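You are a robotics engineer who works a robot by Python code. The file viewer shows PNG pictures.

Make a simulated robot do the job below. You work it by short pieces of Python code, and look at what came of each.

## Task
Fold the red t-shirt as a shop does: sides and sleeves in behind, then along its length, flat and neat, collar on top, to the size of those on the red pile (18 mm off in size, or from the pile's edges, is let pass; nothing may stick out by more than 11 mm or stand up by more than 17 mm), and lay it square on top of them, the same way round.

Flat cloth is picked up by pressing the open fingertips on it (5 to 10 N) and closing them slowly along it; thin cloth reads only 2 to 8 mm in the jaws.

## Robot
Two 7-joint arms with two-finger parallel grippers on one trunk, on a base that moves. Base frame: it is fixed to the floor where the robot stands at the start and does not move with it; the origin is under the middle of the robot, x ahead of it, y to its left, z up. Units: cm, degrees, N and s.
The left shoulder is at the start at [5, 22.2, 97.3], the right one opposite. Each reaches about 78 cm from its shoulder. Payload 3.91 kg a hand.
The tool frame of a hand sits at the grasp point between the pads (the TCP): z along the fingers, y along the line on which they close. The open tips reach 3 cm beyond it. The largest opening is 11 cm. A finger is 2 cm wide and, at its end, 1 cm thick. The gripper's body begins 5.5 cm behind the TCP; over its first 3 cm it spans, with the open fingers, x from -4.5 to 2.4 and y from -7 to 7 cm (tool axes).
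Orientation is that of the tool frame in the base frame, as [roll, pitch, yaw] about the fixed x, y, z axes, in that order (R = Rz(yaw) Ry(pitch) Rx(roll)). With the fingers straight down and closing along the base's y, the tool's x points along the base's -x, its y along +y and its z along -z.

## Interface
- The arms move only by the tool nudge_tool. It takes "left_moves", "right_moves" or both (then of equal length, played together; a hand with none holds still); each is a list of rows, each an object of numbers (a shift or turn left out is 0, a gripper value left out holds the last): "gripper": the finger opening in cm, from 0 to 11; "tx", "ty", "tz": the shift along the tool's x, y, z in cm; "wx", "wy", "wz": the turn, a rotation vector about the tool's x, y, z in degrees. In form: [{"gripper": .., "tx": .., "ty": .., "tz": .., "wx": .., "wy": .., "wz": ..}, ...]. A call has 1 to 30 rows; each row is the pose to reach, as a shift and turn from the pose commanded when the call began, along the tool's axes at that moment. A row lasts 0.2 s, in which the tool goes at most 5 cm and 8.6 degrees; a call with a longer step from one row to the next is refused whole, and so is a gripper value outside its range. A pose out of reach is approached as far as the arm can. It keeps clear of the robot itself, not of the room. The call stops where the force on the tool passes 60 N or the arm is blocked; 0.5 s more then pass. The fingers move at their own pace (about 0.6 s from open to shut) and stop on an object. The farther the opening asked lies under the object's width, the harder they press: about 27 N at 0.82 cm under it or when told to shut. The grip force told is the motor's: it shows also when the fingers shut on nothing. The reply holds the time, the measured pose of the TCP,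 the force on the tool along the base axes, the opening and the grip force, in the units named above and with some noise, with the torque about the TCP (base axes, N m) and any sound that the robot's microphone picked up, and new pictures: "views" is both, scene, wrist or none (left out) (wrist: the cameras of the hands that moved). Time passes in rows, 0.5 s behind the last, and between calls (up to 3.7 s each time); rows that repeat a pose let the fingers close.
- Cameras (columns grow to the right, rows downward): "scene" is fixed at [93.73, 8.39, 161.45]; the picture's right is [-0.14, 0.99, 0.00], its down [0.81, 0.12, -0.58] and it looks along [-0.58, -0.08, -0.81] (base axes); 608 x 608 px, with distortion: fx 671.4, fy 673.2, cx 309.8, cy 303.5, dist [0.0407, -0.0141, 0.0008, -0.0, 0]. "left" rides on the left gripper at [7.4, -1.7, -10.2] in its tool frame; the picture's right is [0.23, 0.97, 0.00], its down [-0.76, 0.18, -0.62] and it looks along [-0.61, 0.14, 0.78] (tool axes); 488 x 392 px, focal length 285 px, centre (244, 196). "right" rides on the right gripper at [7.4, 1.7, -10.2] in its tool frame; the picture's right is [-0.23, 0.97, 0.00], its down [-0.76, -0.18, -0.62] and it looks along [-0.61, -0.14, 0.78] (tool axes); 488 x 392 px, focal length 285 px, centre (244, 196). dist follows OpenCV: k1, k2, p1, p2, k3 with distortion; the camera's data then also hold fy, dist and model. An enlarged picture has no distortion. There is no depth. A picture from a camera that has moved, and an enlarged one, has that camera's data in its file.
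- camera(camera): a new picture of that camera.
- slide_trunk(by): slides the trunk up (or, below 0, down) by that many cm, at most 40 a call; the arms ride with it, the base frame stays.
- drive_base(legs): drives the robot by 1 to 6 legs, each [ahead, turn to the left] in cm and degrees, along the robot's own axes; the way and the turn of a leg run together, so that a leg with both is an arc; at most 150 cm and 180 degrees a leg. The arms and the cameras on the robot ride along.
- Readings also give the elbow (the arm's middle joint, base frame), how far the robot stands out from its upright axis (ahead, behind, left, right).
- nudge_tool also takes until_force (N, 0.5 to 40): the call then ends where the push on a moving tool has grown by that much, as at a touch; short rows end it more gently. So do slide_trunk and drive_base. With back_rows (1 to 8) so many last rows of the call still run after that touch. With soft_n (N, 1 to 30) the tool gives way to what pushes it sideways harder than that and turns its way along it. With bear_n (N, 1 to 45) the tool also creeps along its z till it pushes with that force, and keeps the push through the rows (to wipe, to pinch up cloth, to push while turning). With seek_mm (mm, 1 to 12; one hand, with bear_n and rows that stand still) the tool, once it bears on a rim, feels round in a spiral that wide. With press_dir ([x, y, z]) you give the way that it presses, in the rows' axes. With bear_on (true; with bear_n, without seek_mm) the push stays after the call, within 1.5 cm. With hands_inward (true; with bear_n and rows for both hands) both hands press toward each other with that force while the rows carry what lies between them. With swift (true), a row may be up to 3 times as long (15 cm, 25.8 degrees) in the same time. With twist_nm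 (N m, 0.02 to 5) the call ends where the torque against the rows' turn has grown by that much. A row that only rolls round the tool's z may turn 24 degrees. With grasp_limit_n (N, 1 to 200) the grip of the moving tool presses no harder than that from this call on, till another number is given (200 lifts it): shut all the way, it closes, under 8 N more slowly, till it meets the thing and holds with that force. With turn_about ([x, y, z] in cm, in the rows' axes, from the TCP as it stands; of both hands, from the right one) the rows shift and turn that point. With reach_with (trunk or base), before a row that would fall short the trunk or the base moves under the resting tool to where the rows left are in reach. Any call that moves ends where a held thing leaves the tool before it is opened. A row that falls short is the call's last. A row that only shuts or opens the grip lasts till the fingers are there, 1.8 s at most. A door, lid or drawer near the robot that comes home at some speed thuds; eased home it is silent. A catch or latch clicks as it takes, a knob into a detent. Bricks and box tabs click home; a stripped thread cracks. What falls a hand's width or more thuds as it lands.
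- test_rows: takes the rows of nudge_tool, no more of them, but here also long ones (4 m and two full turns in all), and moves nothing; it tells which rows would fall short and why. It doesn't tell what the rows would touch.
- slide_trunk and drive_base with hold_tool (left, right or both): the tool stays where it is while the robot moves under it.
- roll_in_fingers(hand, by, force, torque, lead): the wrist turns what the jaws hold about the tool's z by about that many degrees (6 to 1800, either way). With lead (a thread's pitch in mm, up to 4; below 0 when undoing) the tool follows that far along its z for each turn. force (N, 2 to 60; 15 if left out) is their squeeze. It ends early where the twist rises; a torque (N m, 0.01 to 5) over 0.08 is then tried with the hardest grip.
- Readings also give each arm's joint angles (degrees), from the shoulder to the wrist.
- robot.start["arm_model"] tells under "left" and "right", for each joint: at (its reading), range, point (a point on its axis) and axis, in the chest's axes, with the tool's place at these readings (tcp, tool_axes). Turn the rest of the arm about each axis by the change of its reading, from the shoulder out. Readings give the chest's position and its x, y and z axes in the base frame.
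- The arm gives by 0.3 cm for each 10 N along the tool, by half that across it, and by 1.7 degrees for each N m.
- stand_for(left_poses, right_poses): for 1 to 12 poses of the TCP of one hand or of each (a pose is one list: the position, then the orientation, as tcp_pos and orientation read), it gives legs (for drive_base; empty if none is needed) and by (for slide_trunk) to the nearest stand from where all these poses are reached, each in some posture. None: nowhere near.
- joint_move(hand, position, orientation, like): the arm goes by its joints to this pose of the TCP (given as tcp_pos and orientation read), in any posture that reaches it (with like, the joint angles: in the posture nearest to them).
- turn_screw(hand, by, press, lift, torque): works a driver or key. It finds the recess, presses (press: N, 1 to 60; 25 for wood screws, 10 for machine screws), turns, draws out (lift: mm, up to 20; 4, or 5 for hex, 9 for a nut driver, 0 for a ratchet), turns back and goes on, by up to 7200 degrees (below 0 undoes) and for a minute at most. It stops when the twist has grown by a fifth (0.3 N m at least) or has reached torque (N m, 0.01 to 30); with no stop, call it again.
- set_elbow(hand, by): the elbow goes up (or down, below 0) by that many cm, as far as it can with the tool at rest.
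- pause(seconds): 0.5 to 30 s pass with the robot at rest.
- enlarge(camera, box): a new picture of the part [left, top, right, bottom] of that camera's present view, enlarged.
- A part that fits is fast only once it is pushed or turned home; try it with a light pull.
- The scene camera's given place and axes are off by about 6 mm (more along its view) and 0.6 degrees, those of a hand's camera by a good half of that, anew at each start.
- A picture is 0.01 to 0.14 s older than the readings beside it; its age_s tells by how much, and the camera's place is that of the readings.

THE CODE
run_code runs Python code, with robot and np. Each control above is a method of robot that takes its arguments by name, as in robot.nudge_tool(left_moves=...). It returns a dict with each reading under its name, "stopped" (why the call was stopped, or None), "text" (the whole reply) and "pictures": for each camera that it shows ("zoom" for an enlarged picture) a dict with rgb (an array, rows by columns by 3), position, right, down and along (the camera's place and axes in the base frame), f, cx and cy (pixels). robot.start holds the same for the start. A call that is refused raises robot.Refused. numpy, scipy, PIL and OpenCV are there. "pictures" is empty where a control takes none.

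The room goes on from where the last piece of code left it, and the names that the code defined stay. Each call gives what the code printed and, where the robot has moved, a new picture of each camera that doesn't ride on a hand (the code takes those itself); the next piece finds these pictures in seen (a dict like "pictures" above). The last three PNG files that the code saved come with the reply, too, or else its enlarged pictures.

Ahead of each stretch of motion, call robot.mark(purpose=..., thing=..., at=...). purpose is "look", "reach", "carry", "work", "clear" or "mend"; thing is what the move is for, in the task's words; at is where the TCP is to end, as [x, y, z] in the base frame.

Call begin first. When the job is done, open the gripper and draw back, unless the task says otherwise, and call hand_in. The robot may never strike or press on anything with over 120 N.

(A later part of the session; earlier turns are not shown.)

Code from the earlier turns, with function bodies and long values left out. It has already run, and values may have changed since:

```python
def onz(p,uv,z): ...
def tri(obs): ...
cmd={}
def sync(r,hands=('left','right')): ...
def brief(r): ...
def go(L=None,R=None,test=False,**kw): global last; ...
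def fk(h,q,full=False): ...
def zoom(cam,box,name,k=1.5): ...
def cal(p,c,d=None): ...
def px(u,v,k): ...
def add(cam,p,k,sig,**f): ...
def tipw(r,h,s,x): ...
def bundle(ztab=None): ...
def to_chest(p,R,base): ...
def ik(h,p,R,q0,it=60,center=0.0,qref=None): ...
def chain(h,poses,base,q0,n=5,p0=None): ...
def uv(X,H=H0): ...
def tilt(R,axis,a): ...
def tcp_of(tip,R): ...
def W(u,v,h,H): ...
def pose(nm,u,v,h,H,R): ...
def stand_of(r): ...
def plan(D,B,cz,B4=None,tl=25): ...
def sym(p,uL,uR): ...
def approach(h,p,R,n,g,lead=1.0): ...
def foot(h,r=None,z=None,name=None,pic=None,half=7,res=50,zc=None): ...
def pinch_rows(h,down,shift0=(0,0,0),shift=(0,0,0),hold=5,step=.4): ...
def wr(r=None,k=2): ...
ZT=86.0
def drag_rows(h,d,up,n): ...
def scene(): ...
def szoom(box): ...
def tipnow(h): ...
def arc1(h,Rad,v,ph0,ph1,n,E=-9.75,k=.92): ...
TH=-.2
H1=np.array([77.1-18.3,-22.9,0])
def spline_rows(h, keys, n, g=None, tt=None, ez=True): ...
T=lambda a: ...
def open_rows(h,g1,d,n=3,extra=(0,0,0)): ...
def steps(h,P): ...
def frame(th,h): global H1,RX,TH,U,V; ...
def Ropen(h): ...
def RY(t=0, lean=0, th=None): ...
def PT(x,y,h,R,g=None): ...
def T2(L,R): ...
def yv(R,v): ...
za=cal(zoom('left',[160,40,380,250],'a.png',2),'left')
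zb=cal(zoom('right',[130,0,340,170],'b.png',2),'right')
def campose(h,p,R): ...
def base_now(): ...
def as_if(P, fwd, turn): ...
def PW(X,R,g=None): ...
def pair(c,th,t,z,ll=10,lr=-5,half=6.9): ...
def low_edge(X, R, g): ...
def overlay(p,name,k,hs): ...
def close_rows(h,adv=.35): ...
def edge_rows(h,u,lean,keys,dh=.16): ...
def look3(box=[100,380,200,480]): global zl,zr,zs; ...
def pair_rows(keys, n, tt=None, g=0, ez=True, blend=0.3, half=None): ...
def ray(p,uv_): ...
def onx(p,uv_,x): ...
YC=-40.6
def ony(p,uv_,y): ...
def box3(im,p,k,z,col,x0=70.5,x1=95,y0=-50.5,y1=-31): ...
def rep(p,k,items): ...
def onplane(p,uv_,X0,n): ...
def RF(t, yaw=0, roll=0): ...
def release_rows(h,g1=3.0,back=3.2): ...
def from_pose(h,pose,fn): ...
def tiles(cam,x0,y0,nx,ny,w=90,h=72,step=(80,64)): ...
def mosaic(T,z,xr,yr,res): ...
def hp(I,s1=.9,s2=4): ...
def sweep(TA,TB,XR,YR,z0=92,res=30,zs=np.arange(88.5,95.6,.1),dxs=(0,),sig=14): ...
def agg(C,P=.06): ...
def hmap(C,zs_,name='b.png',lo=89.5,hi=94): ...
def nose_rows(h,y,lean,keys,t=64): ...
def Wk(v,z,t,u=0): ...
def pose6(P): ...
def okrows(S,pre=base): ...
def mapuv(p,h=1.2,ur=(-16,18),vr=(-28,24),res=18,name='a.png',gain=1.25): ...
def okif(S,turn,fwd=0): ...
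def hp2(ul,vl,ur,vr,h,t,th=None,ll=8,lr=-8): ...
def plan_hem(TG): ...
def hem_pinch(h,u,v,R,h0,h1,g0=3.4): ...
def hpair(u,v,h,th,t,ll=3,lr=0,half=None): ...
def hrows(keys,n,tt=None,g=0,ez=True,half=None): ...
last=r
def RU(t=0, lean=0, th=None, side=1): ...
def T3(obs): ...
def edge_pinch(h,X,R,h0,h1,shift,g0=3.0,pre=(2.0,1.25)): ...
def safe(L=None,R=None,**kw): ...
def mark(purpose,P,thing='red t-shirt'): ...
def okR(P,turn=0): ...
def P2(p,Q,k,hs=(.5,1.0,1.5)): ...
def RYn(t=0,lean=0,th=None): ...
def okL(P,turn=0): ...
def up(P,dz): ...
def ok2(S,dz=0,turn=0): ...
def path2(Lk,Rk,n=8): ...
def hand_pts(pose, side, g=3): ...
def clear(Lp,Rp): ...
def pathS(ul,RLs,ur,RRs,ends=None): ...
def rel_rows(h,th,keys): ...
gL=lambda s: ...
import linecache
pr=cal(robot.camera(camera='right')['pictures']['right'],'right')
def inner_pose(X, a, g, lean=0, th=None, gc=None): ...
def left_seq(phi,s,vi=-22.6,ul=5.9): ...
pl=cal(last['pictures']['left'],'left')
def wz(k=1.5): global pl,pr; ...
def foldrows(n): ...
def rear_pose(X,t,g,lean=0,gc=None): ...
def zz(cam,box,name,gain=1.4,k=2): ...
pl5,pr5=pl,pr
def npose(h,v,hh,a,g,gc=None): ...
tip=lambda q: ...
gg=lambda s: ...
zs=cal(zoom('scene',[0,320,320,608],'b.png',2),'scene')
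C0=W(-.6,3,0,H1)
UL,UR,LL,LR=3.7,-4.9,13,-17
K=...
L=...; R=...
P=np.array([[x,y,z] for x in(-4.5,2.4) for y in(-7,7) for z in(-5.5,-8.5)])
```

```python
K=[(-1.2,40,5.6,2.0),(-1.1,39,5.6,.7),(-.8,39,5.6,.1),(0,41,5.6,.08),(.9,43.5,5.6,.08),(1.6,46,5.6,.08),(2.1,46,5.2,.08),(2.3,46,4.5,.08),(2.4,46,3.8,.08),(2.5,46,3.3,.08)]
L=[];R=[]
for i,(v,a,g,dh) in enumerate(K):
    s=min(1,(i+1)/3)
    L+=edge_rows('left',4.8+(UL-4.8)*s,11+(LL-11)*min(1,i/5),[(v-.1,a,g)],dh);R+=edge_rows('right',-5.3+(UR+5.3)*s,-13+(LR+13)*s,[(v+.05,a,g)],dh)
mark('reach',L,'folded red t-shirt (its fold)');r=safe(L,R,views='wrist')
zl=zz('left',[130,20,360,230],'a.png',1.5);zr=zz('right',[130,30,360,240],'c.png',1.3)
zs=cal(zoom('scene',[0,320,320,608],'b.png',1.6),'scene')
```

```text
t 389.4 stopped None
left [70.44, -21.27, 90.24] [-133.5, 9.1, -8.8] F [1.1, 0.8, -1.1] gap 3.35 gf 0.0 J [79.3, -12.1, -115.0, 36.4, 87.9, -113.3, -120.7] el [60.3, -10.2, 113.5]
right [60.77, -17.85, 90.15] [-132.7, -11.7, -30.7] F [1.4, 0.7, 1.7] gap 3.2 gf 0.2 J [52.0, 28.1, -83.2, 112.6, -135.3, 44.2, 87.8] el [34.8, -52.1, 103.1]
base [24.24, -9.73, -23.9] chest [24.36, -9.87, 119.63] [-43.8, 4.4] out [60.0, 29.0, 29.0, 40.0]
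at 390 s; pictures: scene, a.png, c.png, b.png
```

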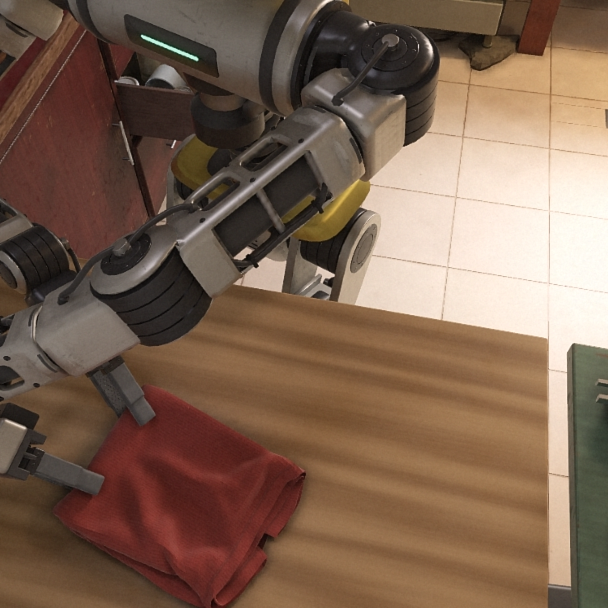

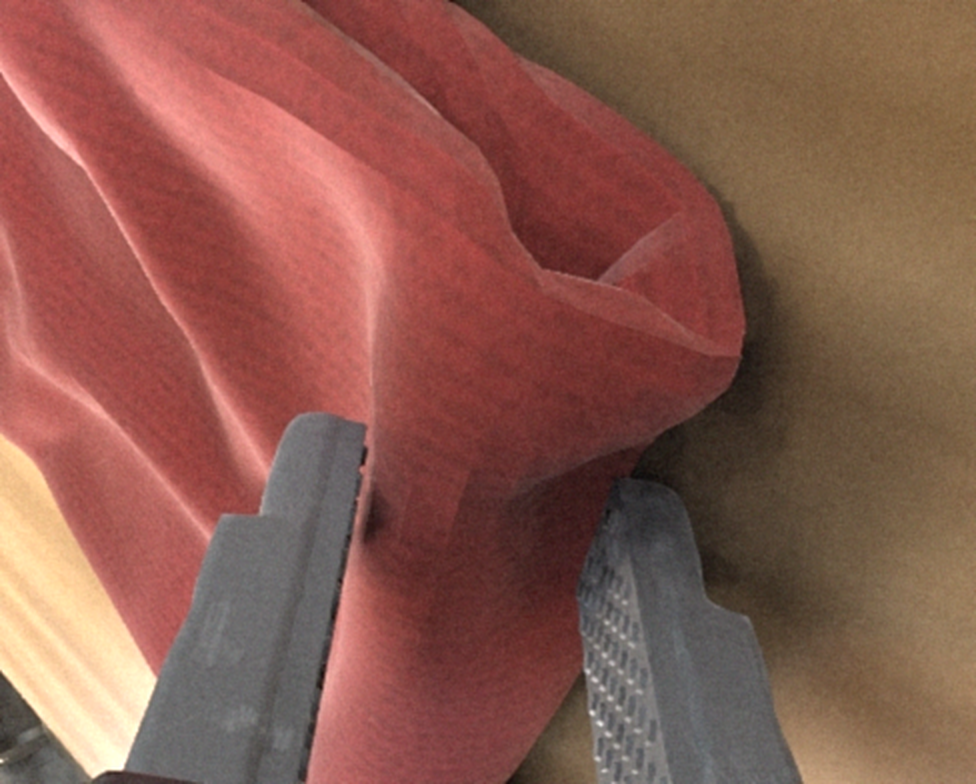

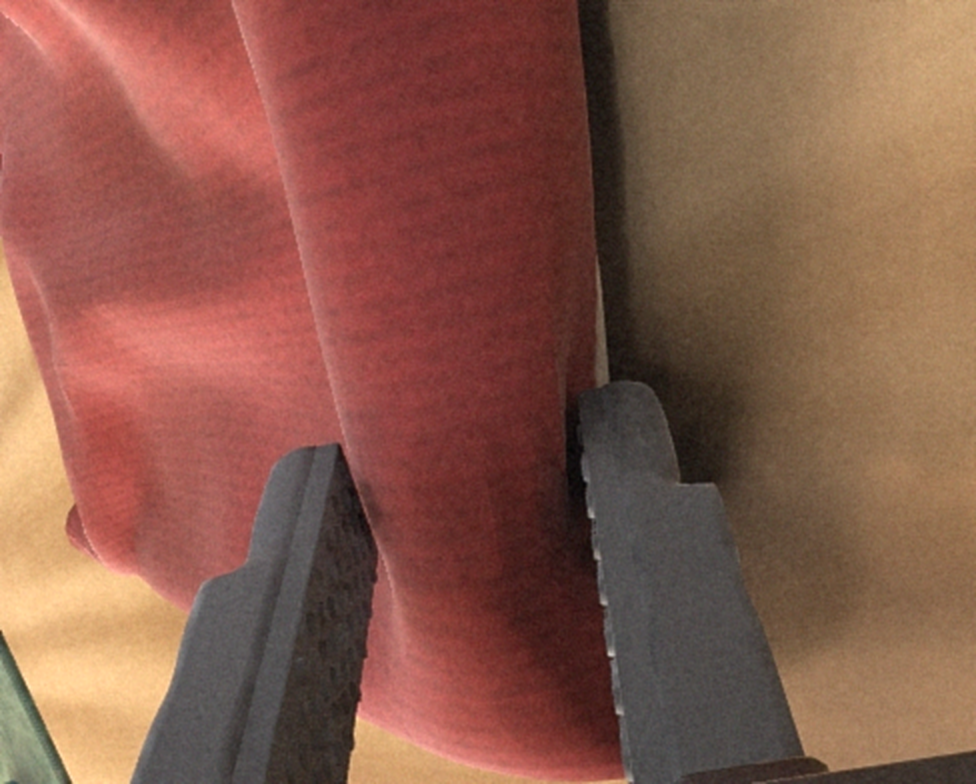

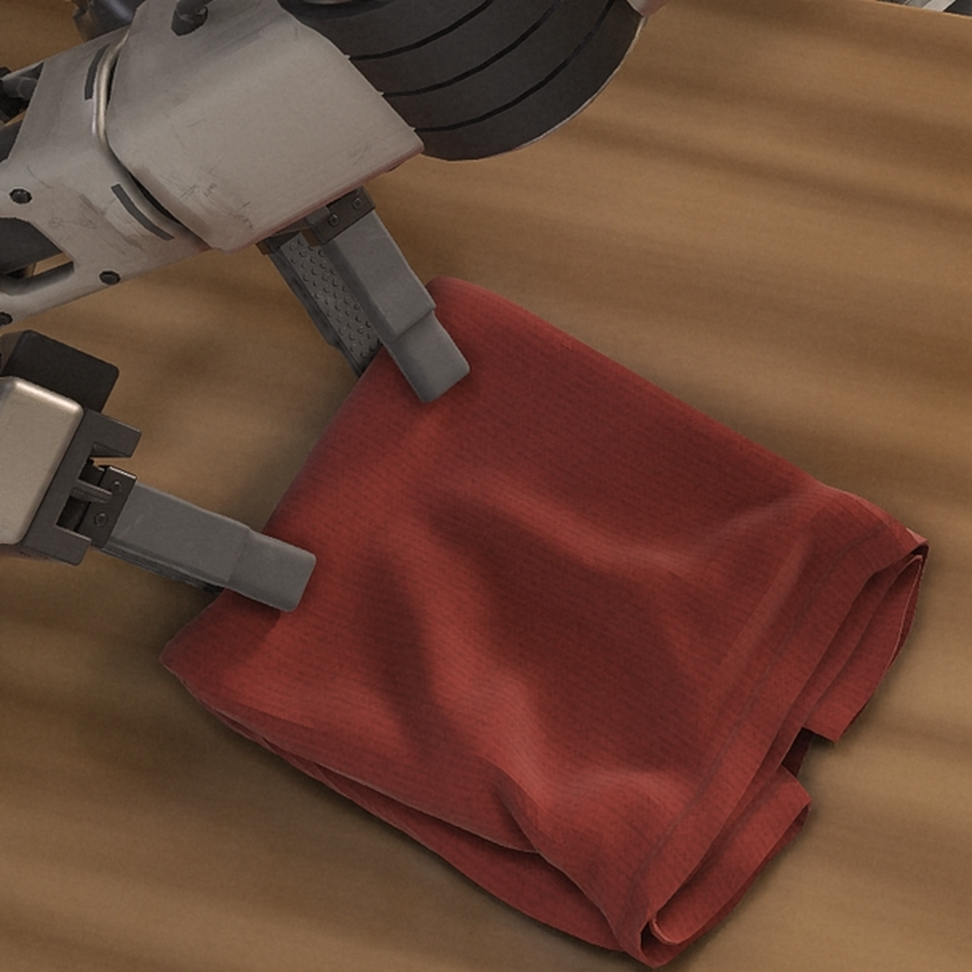

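```python
th_=np.radians(-10.7);U_=np.array([np.cos(th_),np.sin(th_),0]);V_=np.array([-U_[1],U_[0],0]);H_=np.array([56,-15.6,0])
try:
    for nm,p,q in (('neckF',za,(202,190)),('neckN',zb,(95,427))):
        X=onz(p,px(*q,2),86.5);print(nm,(X-H_)@U_,(X-H_)@V_,p['position'])
except Exception as e: print(e)
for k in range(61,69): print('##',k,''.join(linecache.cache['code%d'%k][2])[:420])
mapuv(zs,2.0,(-14,14),(-6,28),28,'a.png')
```

```text
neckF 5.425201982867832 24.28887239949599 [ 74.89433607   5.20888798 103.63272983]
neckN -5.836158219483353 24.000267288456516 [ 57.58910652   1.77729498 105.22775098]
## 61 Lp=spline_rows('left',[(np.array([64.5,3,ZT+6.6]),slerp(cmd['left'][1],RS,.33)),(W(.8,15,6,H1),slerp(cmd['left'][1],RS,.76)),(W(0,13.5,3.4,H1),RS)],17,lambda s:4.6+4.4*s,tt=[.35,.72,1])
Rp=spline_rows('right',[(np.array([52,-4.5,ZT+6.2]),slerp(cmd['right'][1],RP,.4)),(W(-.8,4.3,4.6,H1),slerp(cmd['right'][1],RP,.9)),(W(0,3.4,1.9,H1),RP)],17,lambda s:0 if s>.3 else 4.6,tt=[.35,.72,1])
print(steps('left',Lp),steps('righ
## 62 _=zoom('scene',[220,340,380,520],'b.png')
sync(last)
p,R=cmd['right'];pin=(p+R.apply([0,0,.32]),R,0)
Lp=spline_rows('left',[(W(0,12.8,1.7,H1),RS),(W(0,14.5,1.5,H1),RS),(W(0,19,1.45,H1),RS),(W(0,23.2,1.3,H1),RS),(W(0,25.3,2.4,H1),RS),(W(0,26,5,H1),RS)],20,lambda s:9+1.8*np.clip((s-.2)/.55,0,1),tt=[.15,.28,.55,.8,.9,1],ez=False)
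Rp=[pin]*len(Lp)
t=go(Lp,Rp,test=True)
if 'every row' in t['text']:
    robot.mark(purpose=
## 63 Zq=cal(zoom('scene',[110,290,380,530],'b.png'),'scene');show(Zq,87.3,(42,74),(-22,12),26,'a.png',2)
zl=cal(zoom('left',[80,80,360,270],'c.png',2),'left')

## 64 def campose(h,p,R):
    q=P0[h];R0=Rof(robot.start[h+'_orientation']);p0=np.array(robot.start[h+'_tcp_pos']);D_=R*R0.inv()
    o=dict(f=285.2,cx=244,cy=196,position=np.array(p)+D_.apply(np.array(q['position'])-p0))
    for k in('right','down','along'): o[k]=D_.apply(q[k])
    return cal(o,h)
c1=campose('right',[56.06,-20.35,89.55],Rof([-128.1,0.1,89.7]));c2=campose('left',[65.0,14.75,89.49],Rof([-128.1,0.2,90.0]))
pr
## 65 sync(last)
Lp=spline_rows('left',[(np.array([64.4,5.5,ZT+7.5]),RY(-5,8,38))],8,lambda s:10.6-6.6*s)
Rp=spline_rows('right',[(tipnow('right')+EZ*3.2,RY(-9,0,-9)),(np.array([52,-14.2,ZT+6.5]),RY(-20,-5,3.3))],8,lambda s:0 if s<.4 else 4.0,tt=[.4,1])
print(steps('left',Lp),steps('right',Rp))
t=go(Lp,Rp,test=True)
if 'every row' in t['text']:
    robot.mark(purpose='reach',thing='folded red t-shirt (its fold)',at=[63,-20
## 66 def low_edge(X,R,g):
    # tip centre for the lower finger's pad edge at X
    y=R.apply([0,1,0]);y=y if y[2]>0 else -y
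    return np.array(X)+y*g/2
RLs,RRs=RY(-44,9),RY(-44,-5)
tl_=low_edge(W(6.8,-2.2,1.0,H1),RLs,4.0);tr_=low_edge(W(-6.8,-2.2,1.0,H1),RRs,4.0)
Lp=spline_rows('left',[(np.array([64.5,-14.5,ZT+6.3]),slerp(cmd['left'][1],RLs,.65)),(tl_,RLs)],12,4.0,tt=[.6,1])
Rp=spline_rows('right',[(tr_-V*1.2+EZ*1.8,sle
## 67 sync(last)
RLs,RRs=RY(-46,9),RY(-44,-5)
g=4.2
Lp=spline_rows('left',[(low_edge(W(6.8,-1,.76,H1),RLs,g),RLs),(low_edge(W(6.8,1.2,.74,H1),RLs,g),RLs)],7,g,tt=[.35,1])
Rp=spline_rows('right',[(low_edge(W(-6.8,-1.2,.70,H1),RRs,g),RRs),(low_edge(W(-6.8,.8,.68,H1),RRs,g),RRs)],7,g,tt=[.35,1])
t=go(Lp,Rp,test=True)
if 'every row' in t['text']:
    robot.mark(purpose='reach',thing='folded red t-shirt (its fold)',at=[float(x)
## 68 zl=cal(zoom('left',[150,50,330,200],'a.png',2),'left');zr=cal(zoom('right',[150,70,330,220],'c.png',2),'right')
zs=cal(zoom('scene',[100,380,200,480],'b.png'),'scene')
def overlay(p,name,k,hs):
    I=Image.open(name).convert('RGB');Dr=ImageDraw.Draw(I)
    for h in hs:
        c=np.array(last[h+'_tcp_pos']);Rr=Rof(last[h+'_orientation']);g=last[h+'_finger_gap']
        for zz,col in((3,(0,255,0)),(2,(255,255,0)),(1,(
at 390 s; pictures: a.png
```

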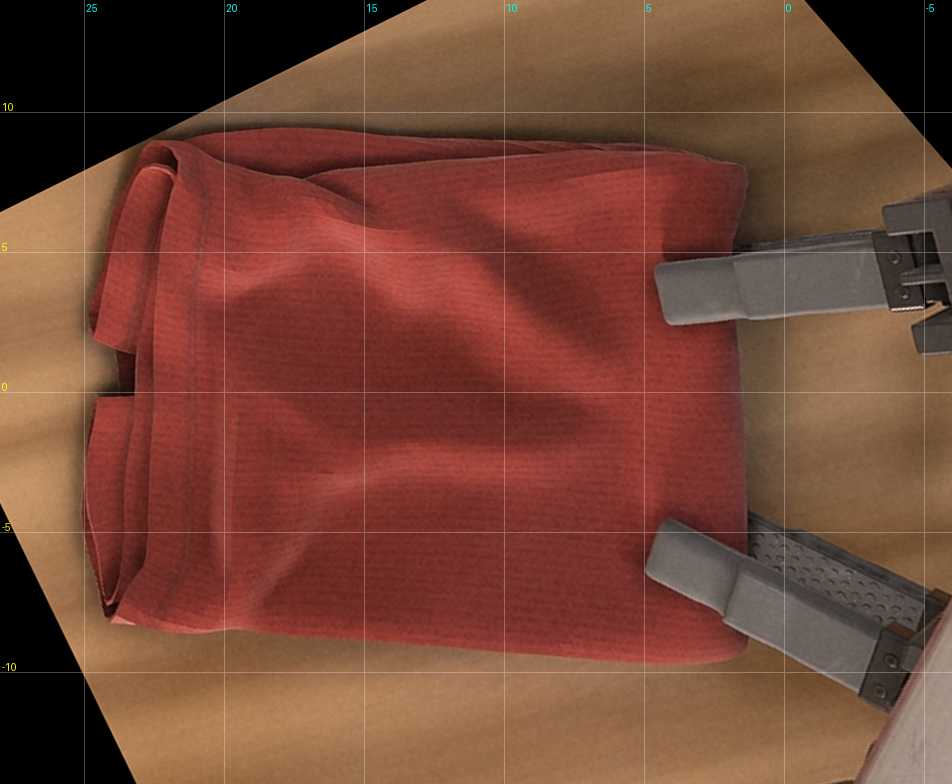

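```python
sync(last)
def close2(h,adv=.55):
    p,R=cmd[h];gs=[2.8,2.3,1.8,0,0,0]
    return [(p+R.apply([0,0,adv])*min(1,(i+1)/4),R,g) for i,g in enumerate(gs)]
L=close2('left');R=close2('right')
mark('reach',L,'folded red t-shirt (its fold)');r=safe(L,R,views='wrist')
zl=zz('left',[150,20,350,210],'a.png',1.5);zr=zz('right',[140,30,340,220],'c.png',1.3)
zs=cal(zoom('scene',[0,320,320,608],'b.png',1.6),'scene')
```

```text
t 390.8 stopped None
left [70.4, -20.95, 89.82] [-133.4, 9.1, -8.9] F [1.6, 1.4, 0.6] gap 0.83 gf 21.7 J [78.9, -11.4, -114.9, 37.5, 87.7, -113.0, -120.1] el [60.5, -9.9, 113.3]
right [61.02, -17.54, 89.84] [-132.7, -11.8, -30.7] F [1.2, 0.4, 1.1] gap 0.7 gf 22.6 J [51.7, 27.2, -83.2, 111.6, -135.8, 44.0, 87.8] el [35.0, -51.8, 102.8]
base [24.24, -9.73, -23.9] chest [24.35, -9.86, 119.63] [-43.8, 4.4] out [59.0, 29.0, 29.0, 40.0]
at 391 s; pictures: scene, a.png, c.png, b.png
```

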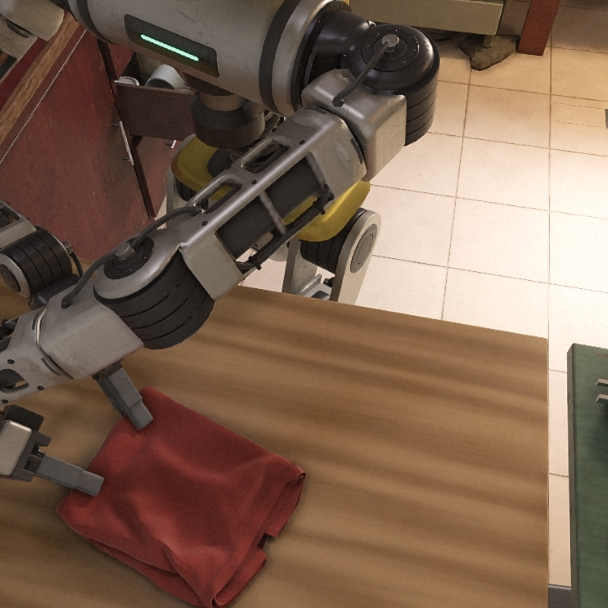

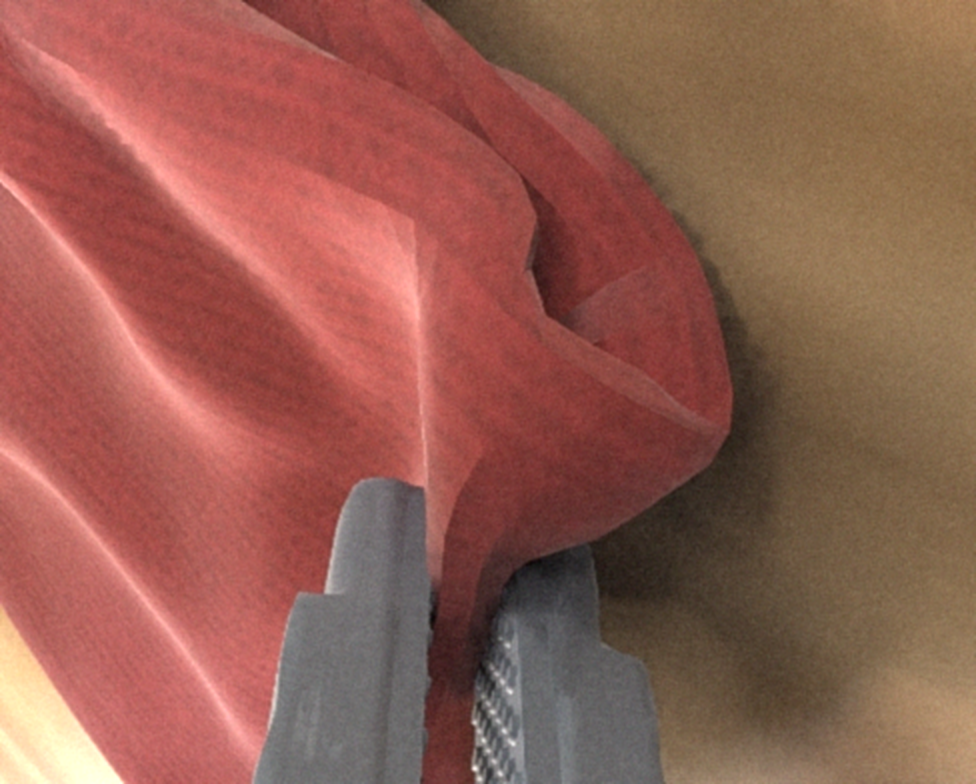

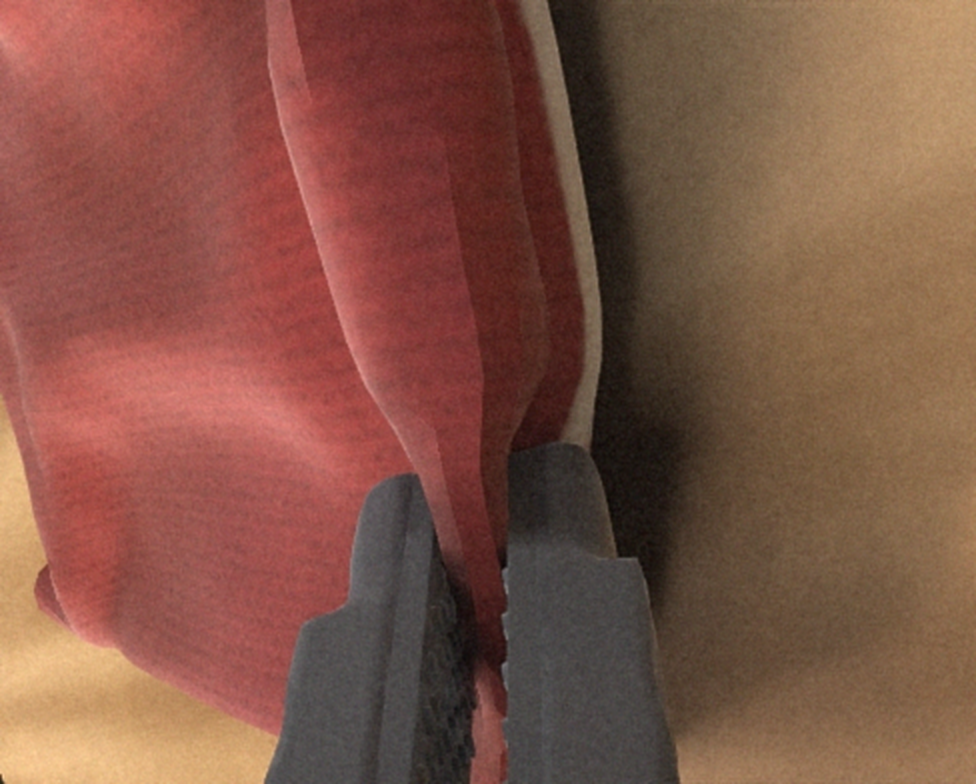

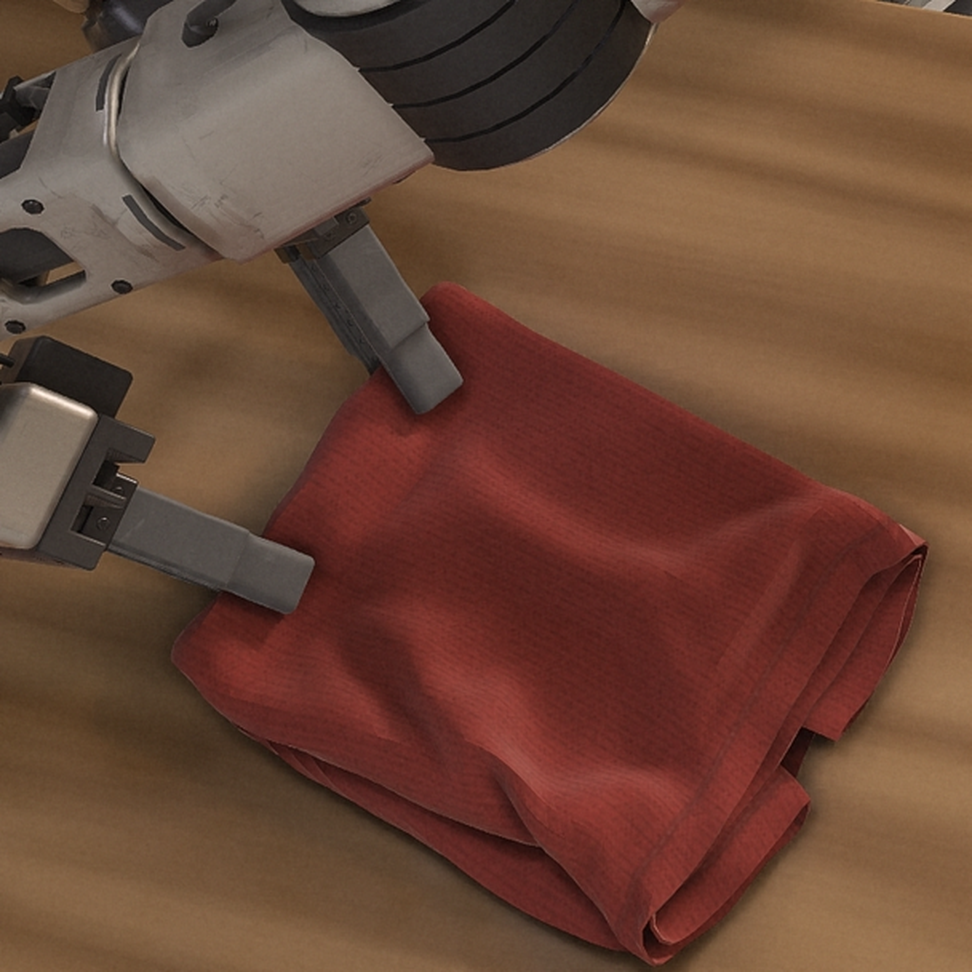

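```python
sync(last)
tl,tr=tipnow('left'),tipnow('right');c0=(tl+tr)/2;HALF=np.linalg.norm((tl-tr)[:2])/2;th0=np.degrees(np.arctan2(*(tl-tr)[[1,0]]))
print(uv(tl,H1),uv(tr,H1),c0,HALF,th0)
def KW(u,v,h,th,t): return (*W(u,v,0,H1)[:2],ZT+h,th,t,LL,LR)
K=[(c0[0],c0[1],c0[2],TH,-46,LL,LR),KW(-.6,3.2,5,TH,-38),KW(-.6,3.5,12,TH,-22),KW(-.6,5,20,TH+3,-8),KW(-.6,6.5,28,TH+8,0)]
L,R=pair_rows(K,20,tt=[0,.2,.46,.73,1])
print(min(clear(a,b) for a,b in zip(L,R)),steps('left',L),steps('right',R))
mark('carry',L,'folded red t-shirt');r=safe(L,R,views='wrist');wz(1.3)
zs=cal(zoom('scene',[0,290,320,608],'b.png',1.6),'scene')
```

```text
[3.5920676  3.80251888] [-4.82638545  4.07626702] [ 66.45924879 -17.30136878  87.81659788] 4.211451349065868 -20.062466705189532
1.2 (2.04, 4.06) (2.0, 4.06)
t 395.4 stopped None
left [72.11, -15.66, 116.95] [179.9, 13.2, -10.1] F [0.9, 0.8, -2.3] gap 0.79 gf 20.5 J [112.1, 28.9, -94.6, 76.5, 119.6, -106.2, -115.0] el [65.9, 9.9, 129.7]
right [62.41, -14.0, 116.82] [-179.8, -16.6, -10.6] F [-0.6, -0.8, -0.3] gap 0.68 gf 21.3 J [107.0, -4.7, -76.8, 89.3, -89.5, 99.3, 81.4] el [47.4, -39.5, 128.7]
base [24.24, -9.73, -23.9] chest [24.38, -9.86, 119.65] [-43.8, 4.4] out [58.0, 29.0, 41.0, 29.0]
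at 396 s; pictures: scene, left.png, right.png, b.png
```

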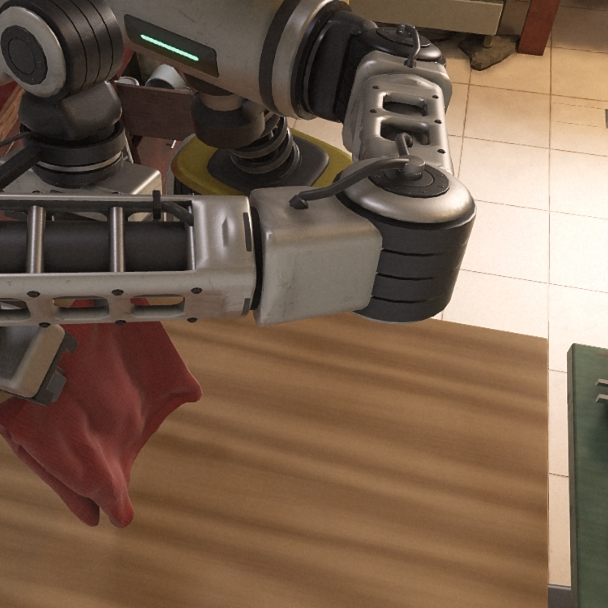

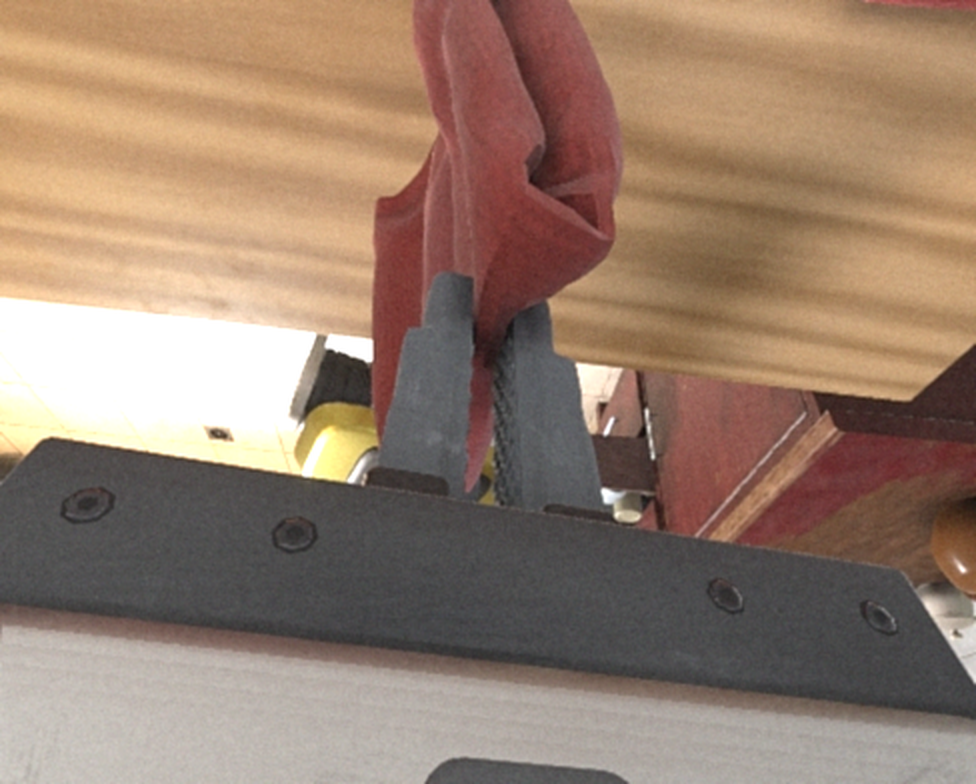

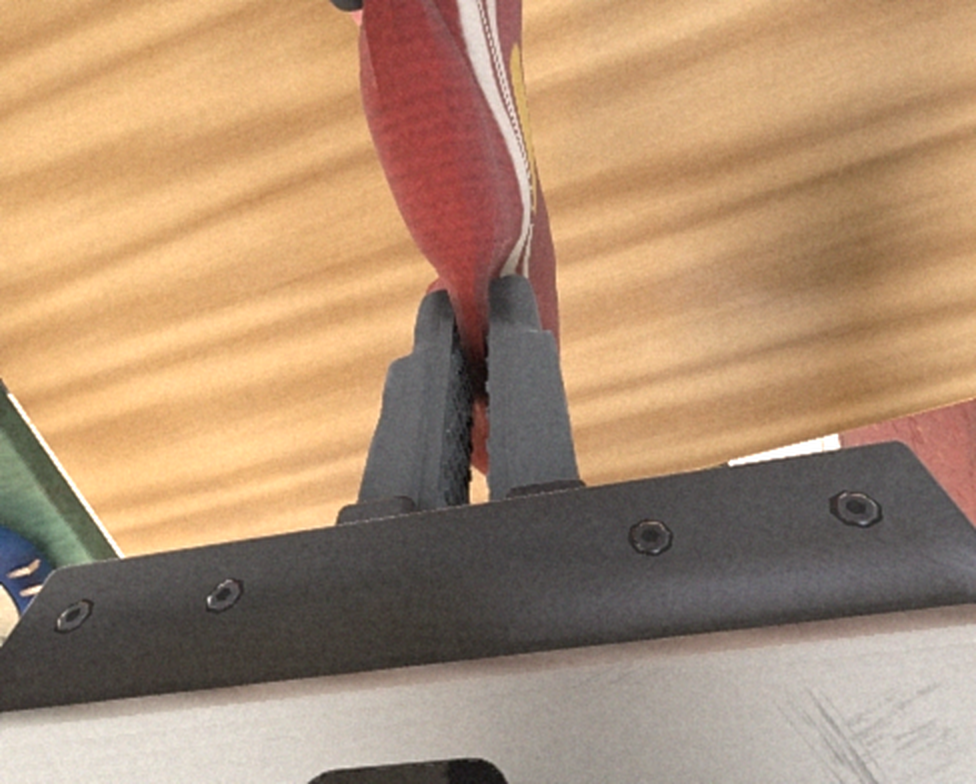

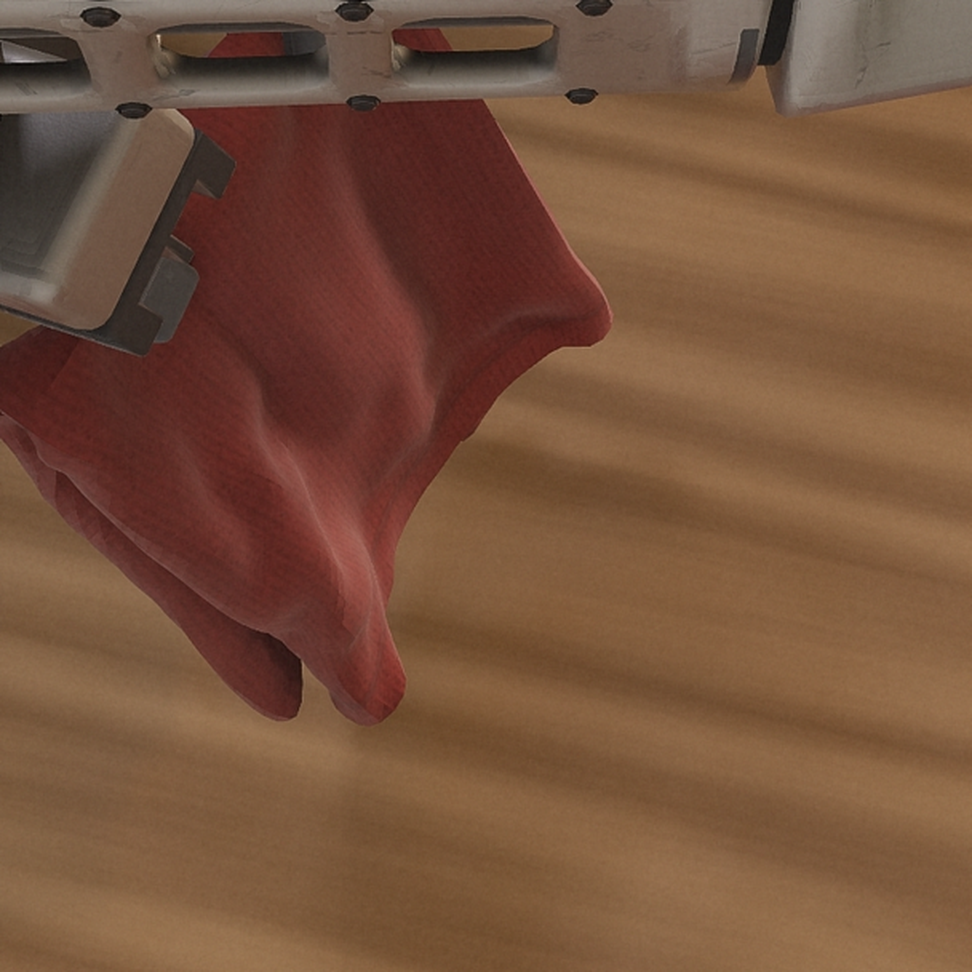

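```python
thh=np.radians(TH+8);uh=np.array([np.cos(thh),np.sin(thh),0]);vh=np.array([-uh[1],uh[0],0]);ch=(tipnow('left')+tipnow('right'))/2
def onplane(p,q,d):
    o,dd=ray(p,q);s=(d-(o-ch)@vh)/(dd@vh);X=o+dd*s;return (round((X-ch)@uh,1),round(X[2]-ch[2],1))
for nm,q in (('far shoulder',(285,720)),('far hem',(368,725)),('near hem',(611,320)),('near edge',(490,105)),('far edge',(130,580))):
    print(nm,[onplane(zs,px(*q,1.6),d) for d in (-2,-1,0,1,2,3)])
sync(last)
K=[(ch[0],ch[1],114,TH+8,0,LL,LR),(70,-27,117,36,10,LL,LR),(78.5,-38,117.5,76,35,LL,LR),(88,-40.8,117,90,60,LL,LR),(95,-40.9,114.5,90,72,LL,LR)]
L,R=pair_rows(K,28,tt=[0,.3,.6,.83,1])
print(min(clear(a,b) for a,b in zip(L,R)),steps('left',L),steps('right',R))
mark('carry',L,'folded red t-shirt');r=safe(L,R,views='wrist');wz(1.3)
```

```text
far shoulder [(7.5, -28.2), (8.0, -25.6), (8.5, -23.1), (8.9, -20.5), (9.4, -18.0), (9.9, -15.5)]
far hem [(5.0, -36.5), (5.6, -33.7), (6.1, -30.8), (6.7, -28.0), (7.3, -25.2), (7.9, -22.4)]
near hem [(-17.5, -42.2), (-16.2, -39.2), (-14.9, -36.2), (-13.5, -33.2), (-12.2, -30.2), (-10.9, -27.2)]
near edge [(-13.8, -17.9), (-12.6, -15.7), (-11.4, -13.5), (-10.1, -11.4), (-8.9, -9.2), (-7.7, -7.0)]
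far edge [(8.4, -11.9), (8.8, -9.9), (9.3, -7.9), (9.8, -5.9), (10.2, -3.9), (10.7, -1.9)]
1.1 (1.71, 7.74) (2.74, 7.74)
t 402.3 stopped None
left [92.12, -36.04, 115.41] [107.5, 3.8, 77.5] F [1.6, 1.8, -1.8] gap 0.74 gf 19.3 J [107.4, -3.4, -125.1, 52.0, 47.7, -52.5, 9.8] el [62.7, -6.1, 127.4]
right [92.44, -45.86, 115.52] [107.2, -4.8, 106.7] F [-0.7, 2.2, 2.2] gap 0.68 gf 21.2 J [85.9, 1.8, -48.3, 17.1, -80.1, 39.1, -138.9] el [47.5, -43.7, 118.8]
base [24.24, -9.73, -23.9] chest [24.37, -9.86, 119.62] [-43.8, 4.4] out [80.0, 29.0, 29.0, 29.0]
at 403 s; pictures: scene, left.png, right.png
```

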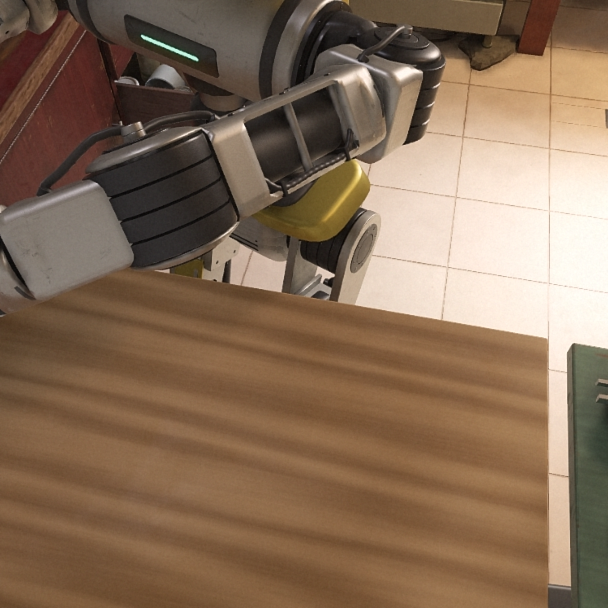

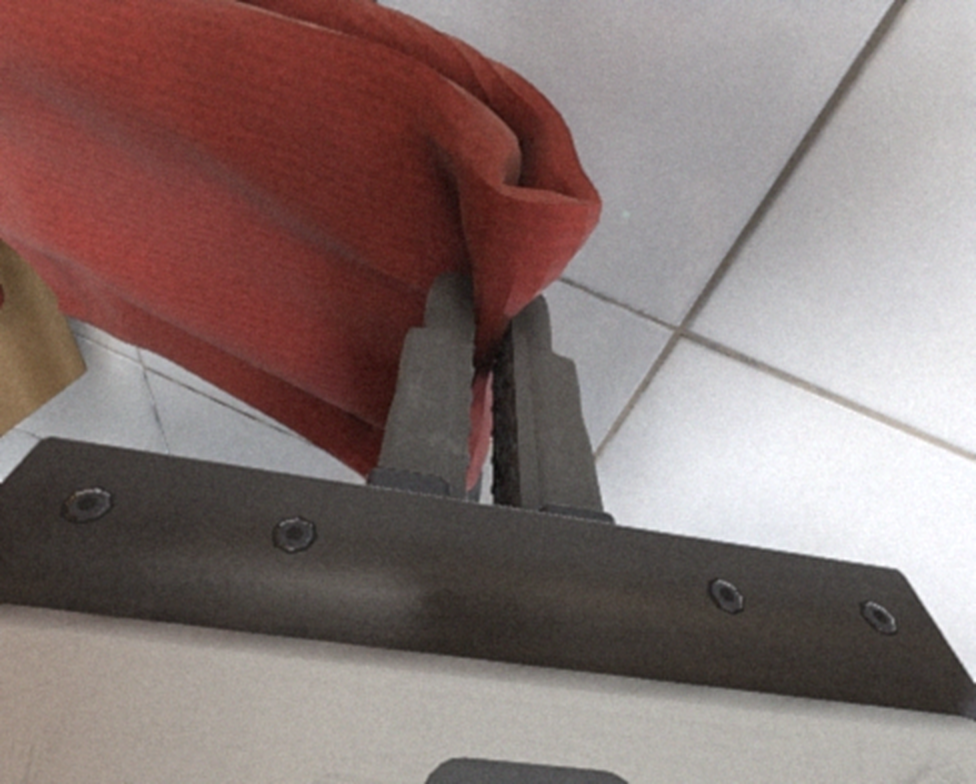

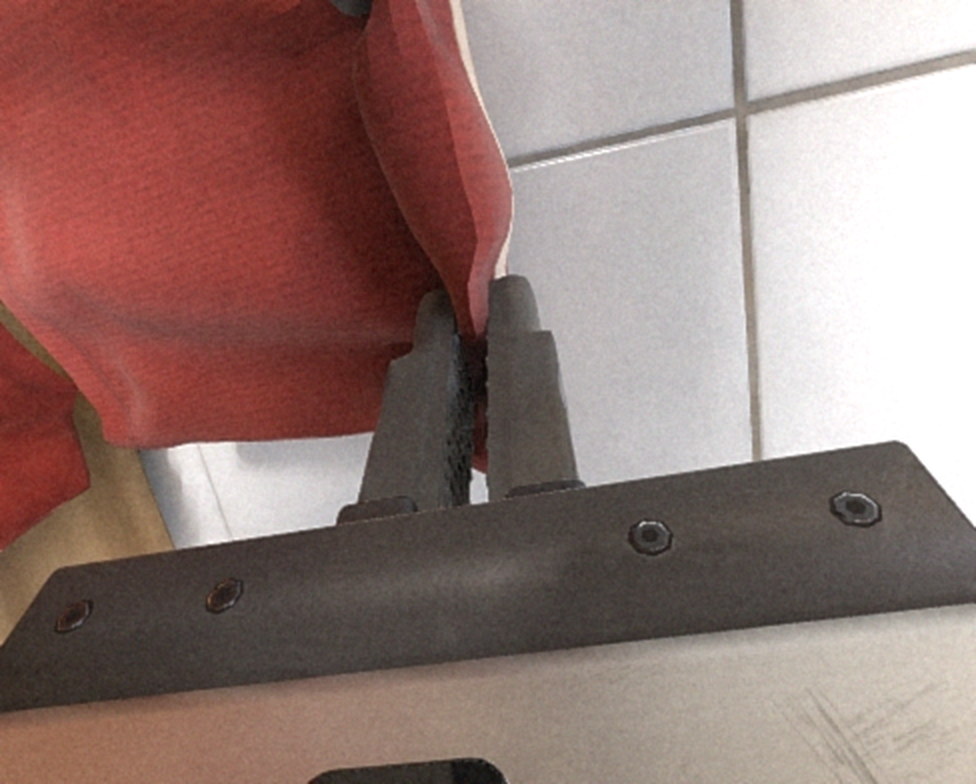

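```python
zl=zz('left',[0,60,220,250],'a.png',1.6);zr=zz('right',[0,110,220,300],'c.png',1.5)
print(tri([(pl,px(62,314,2)),(pr,px(104,440,2))]))
for nm,q in (('near hem corner',(104,440)),('edge mid',(250,441)),('edge top',(370,433)),('hem mid',(0,297))):
    print(nm,[onx(pr,px(*q,2),x).round(1) for x in (93,94,95,96,97)])
for nm,q in (('edge low',(62,314)),('edge mid',(200,380)),('edge top',(370,475)),('left edge hem half',(240,2)),('left edge collar half',(375,2)),('nose corner',(600,205))):
    print(nm,[onx(pl,px(*q,2),x).round(1) for x in (93,94,95,96,97)])
print('pile neck pt',onz(pr,px(76,395,2),89.8),'pile shoulder',onz(pr,px(88,485,2),89.8))
```

```text
(array([ 95.93, -48.84,  95.08]), [0.23, 0.23])
near hem corner [array([ 93. , -47.5, 100. ]), array([ 94. , -48. ,  98.1]), array([ 95. , -48.5,  96.3]), array([ 96. , -49. ,  94.5]), array([ 97. , -49.5,  92.6])]
edge mid [array([ 93. , -47.6, 107. ]), array([ 94. , -48.1, 105.8]), array([ 95. , -48.6, 104.5]), array([ 96. , -49.2, 103.3]), array([ 97. , -49.7, 102.1])]
edge top [array([ 93. , -47.4, 111.5]), array([ 94. , -47.9, 110.7]), array([ 95. , -48.4, 109.9]), array([ 96. , -48.9, 109. ]), array([ 97. , -49.4, 108.2])]
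hem mid [array([ 93. , -42. ,  98.3]), array([ 94. , -42.1,  96.3]), array([ 95. , -42.1,  94.3]), array([ 96. , -42.1,  92.3]), array([ 97. , -42.2,  90.3])]
edge low [array([ 93. , -43.1, 100.6]), array([ 94. , -44.9,  98.9]), array([ 95. , -46.8,  97.1]), array([ 96. , -48.6,  95.4]), array([ 97. , -50.4,  93.7])]
edge mid [array([ 93. , -43.3, 106. ]), array([ 94. , -45.1, 104.9]), array([ 95. , -47. , 103.8]), array([ 96. , -48.8, 102.6]), array([ 97. , -50.7, 101.5])]
edge top [array([ 93. , -44.4, 112.6]), array([ 94. , -46.4, 112.2]), array([ 95. , -48.3, 111.8]), array([ 96. , -50.3, 111.4]), array([ 97. , -52.3, 110.9])]
left edge hem half [array([ 93. , -30.6, 109.4]), array([ 94. , -31.1, 108.6]), array([ 95. , -31.6, 107.8]), array([ 96. , -32.1, 107. ]), array([ 97. , -32.6, 106.3])]
left edge collar half [array([ 93. , -29.8, 111.9]), array([ 94. , -30.2, 111.4]), array([ 95. , -30.6, 110.9]), array([ 96. , -31. , 110.4]), array([ 97. , -31.4, 109.9])]
nose corner [array([ 93. , -31.6, 116.4]), array([ 94. , -32.1, 116.3]), array([ 95. , -32.7, 116.3]), array([ 96. , -33.3, 116.3]), array([ 97. , -33.8, 116.3])]
pile neck pt [ 98.29452241 -47.57431145  89.8       ] pile shoulder [ 96.83191561 -51.99513861  89.8       ]
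at 403 s; pictures: a.png, c.png
```

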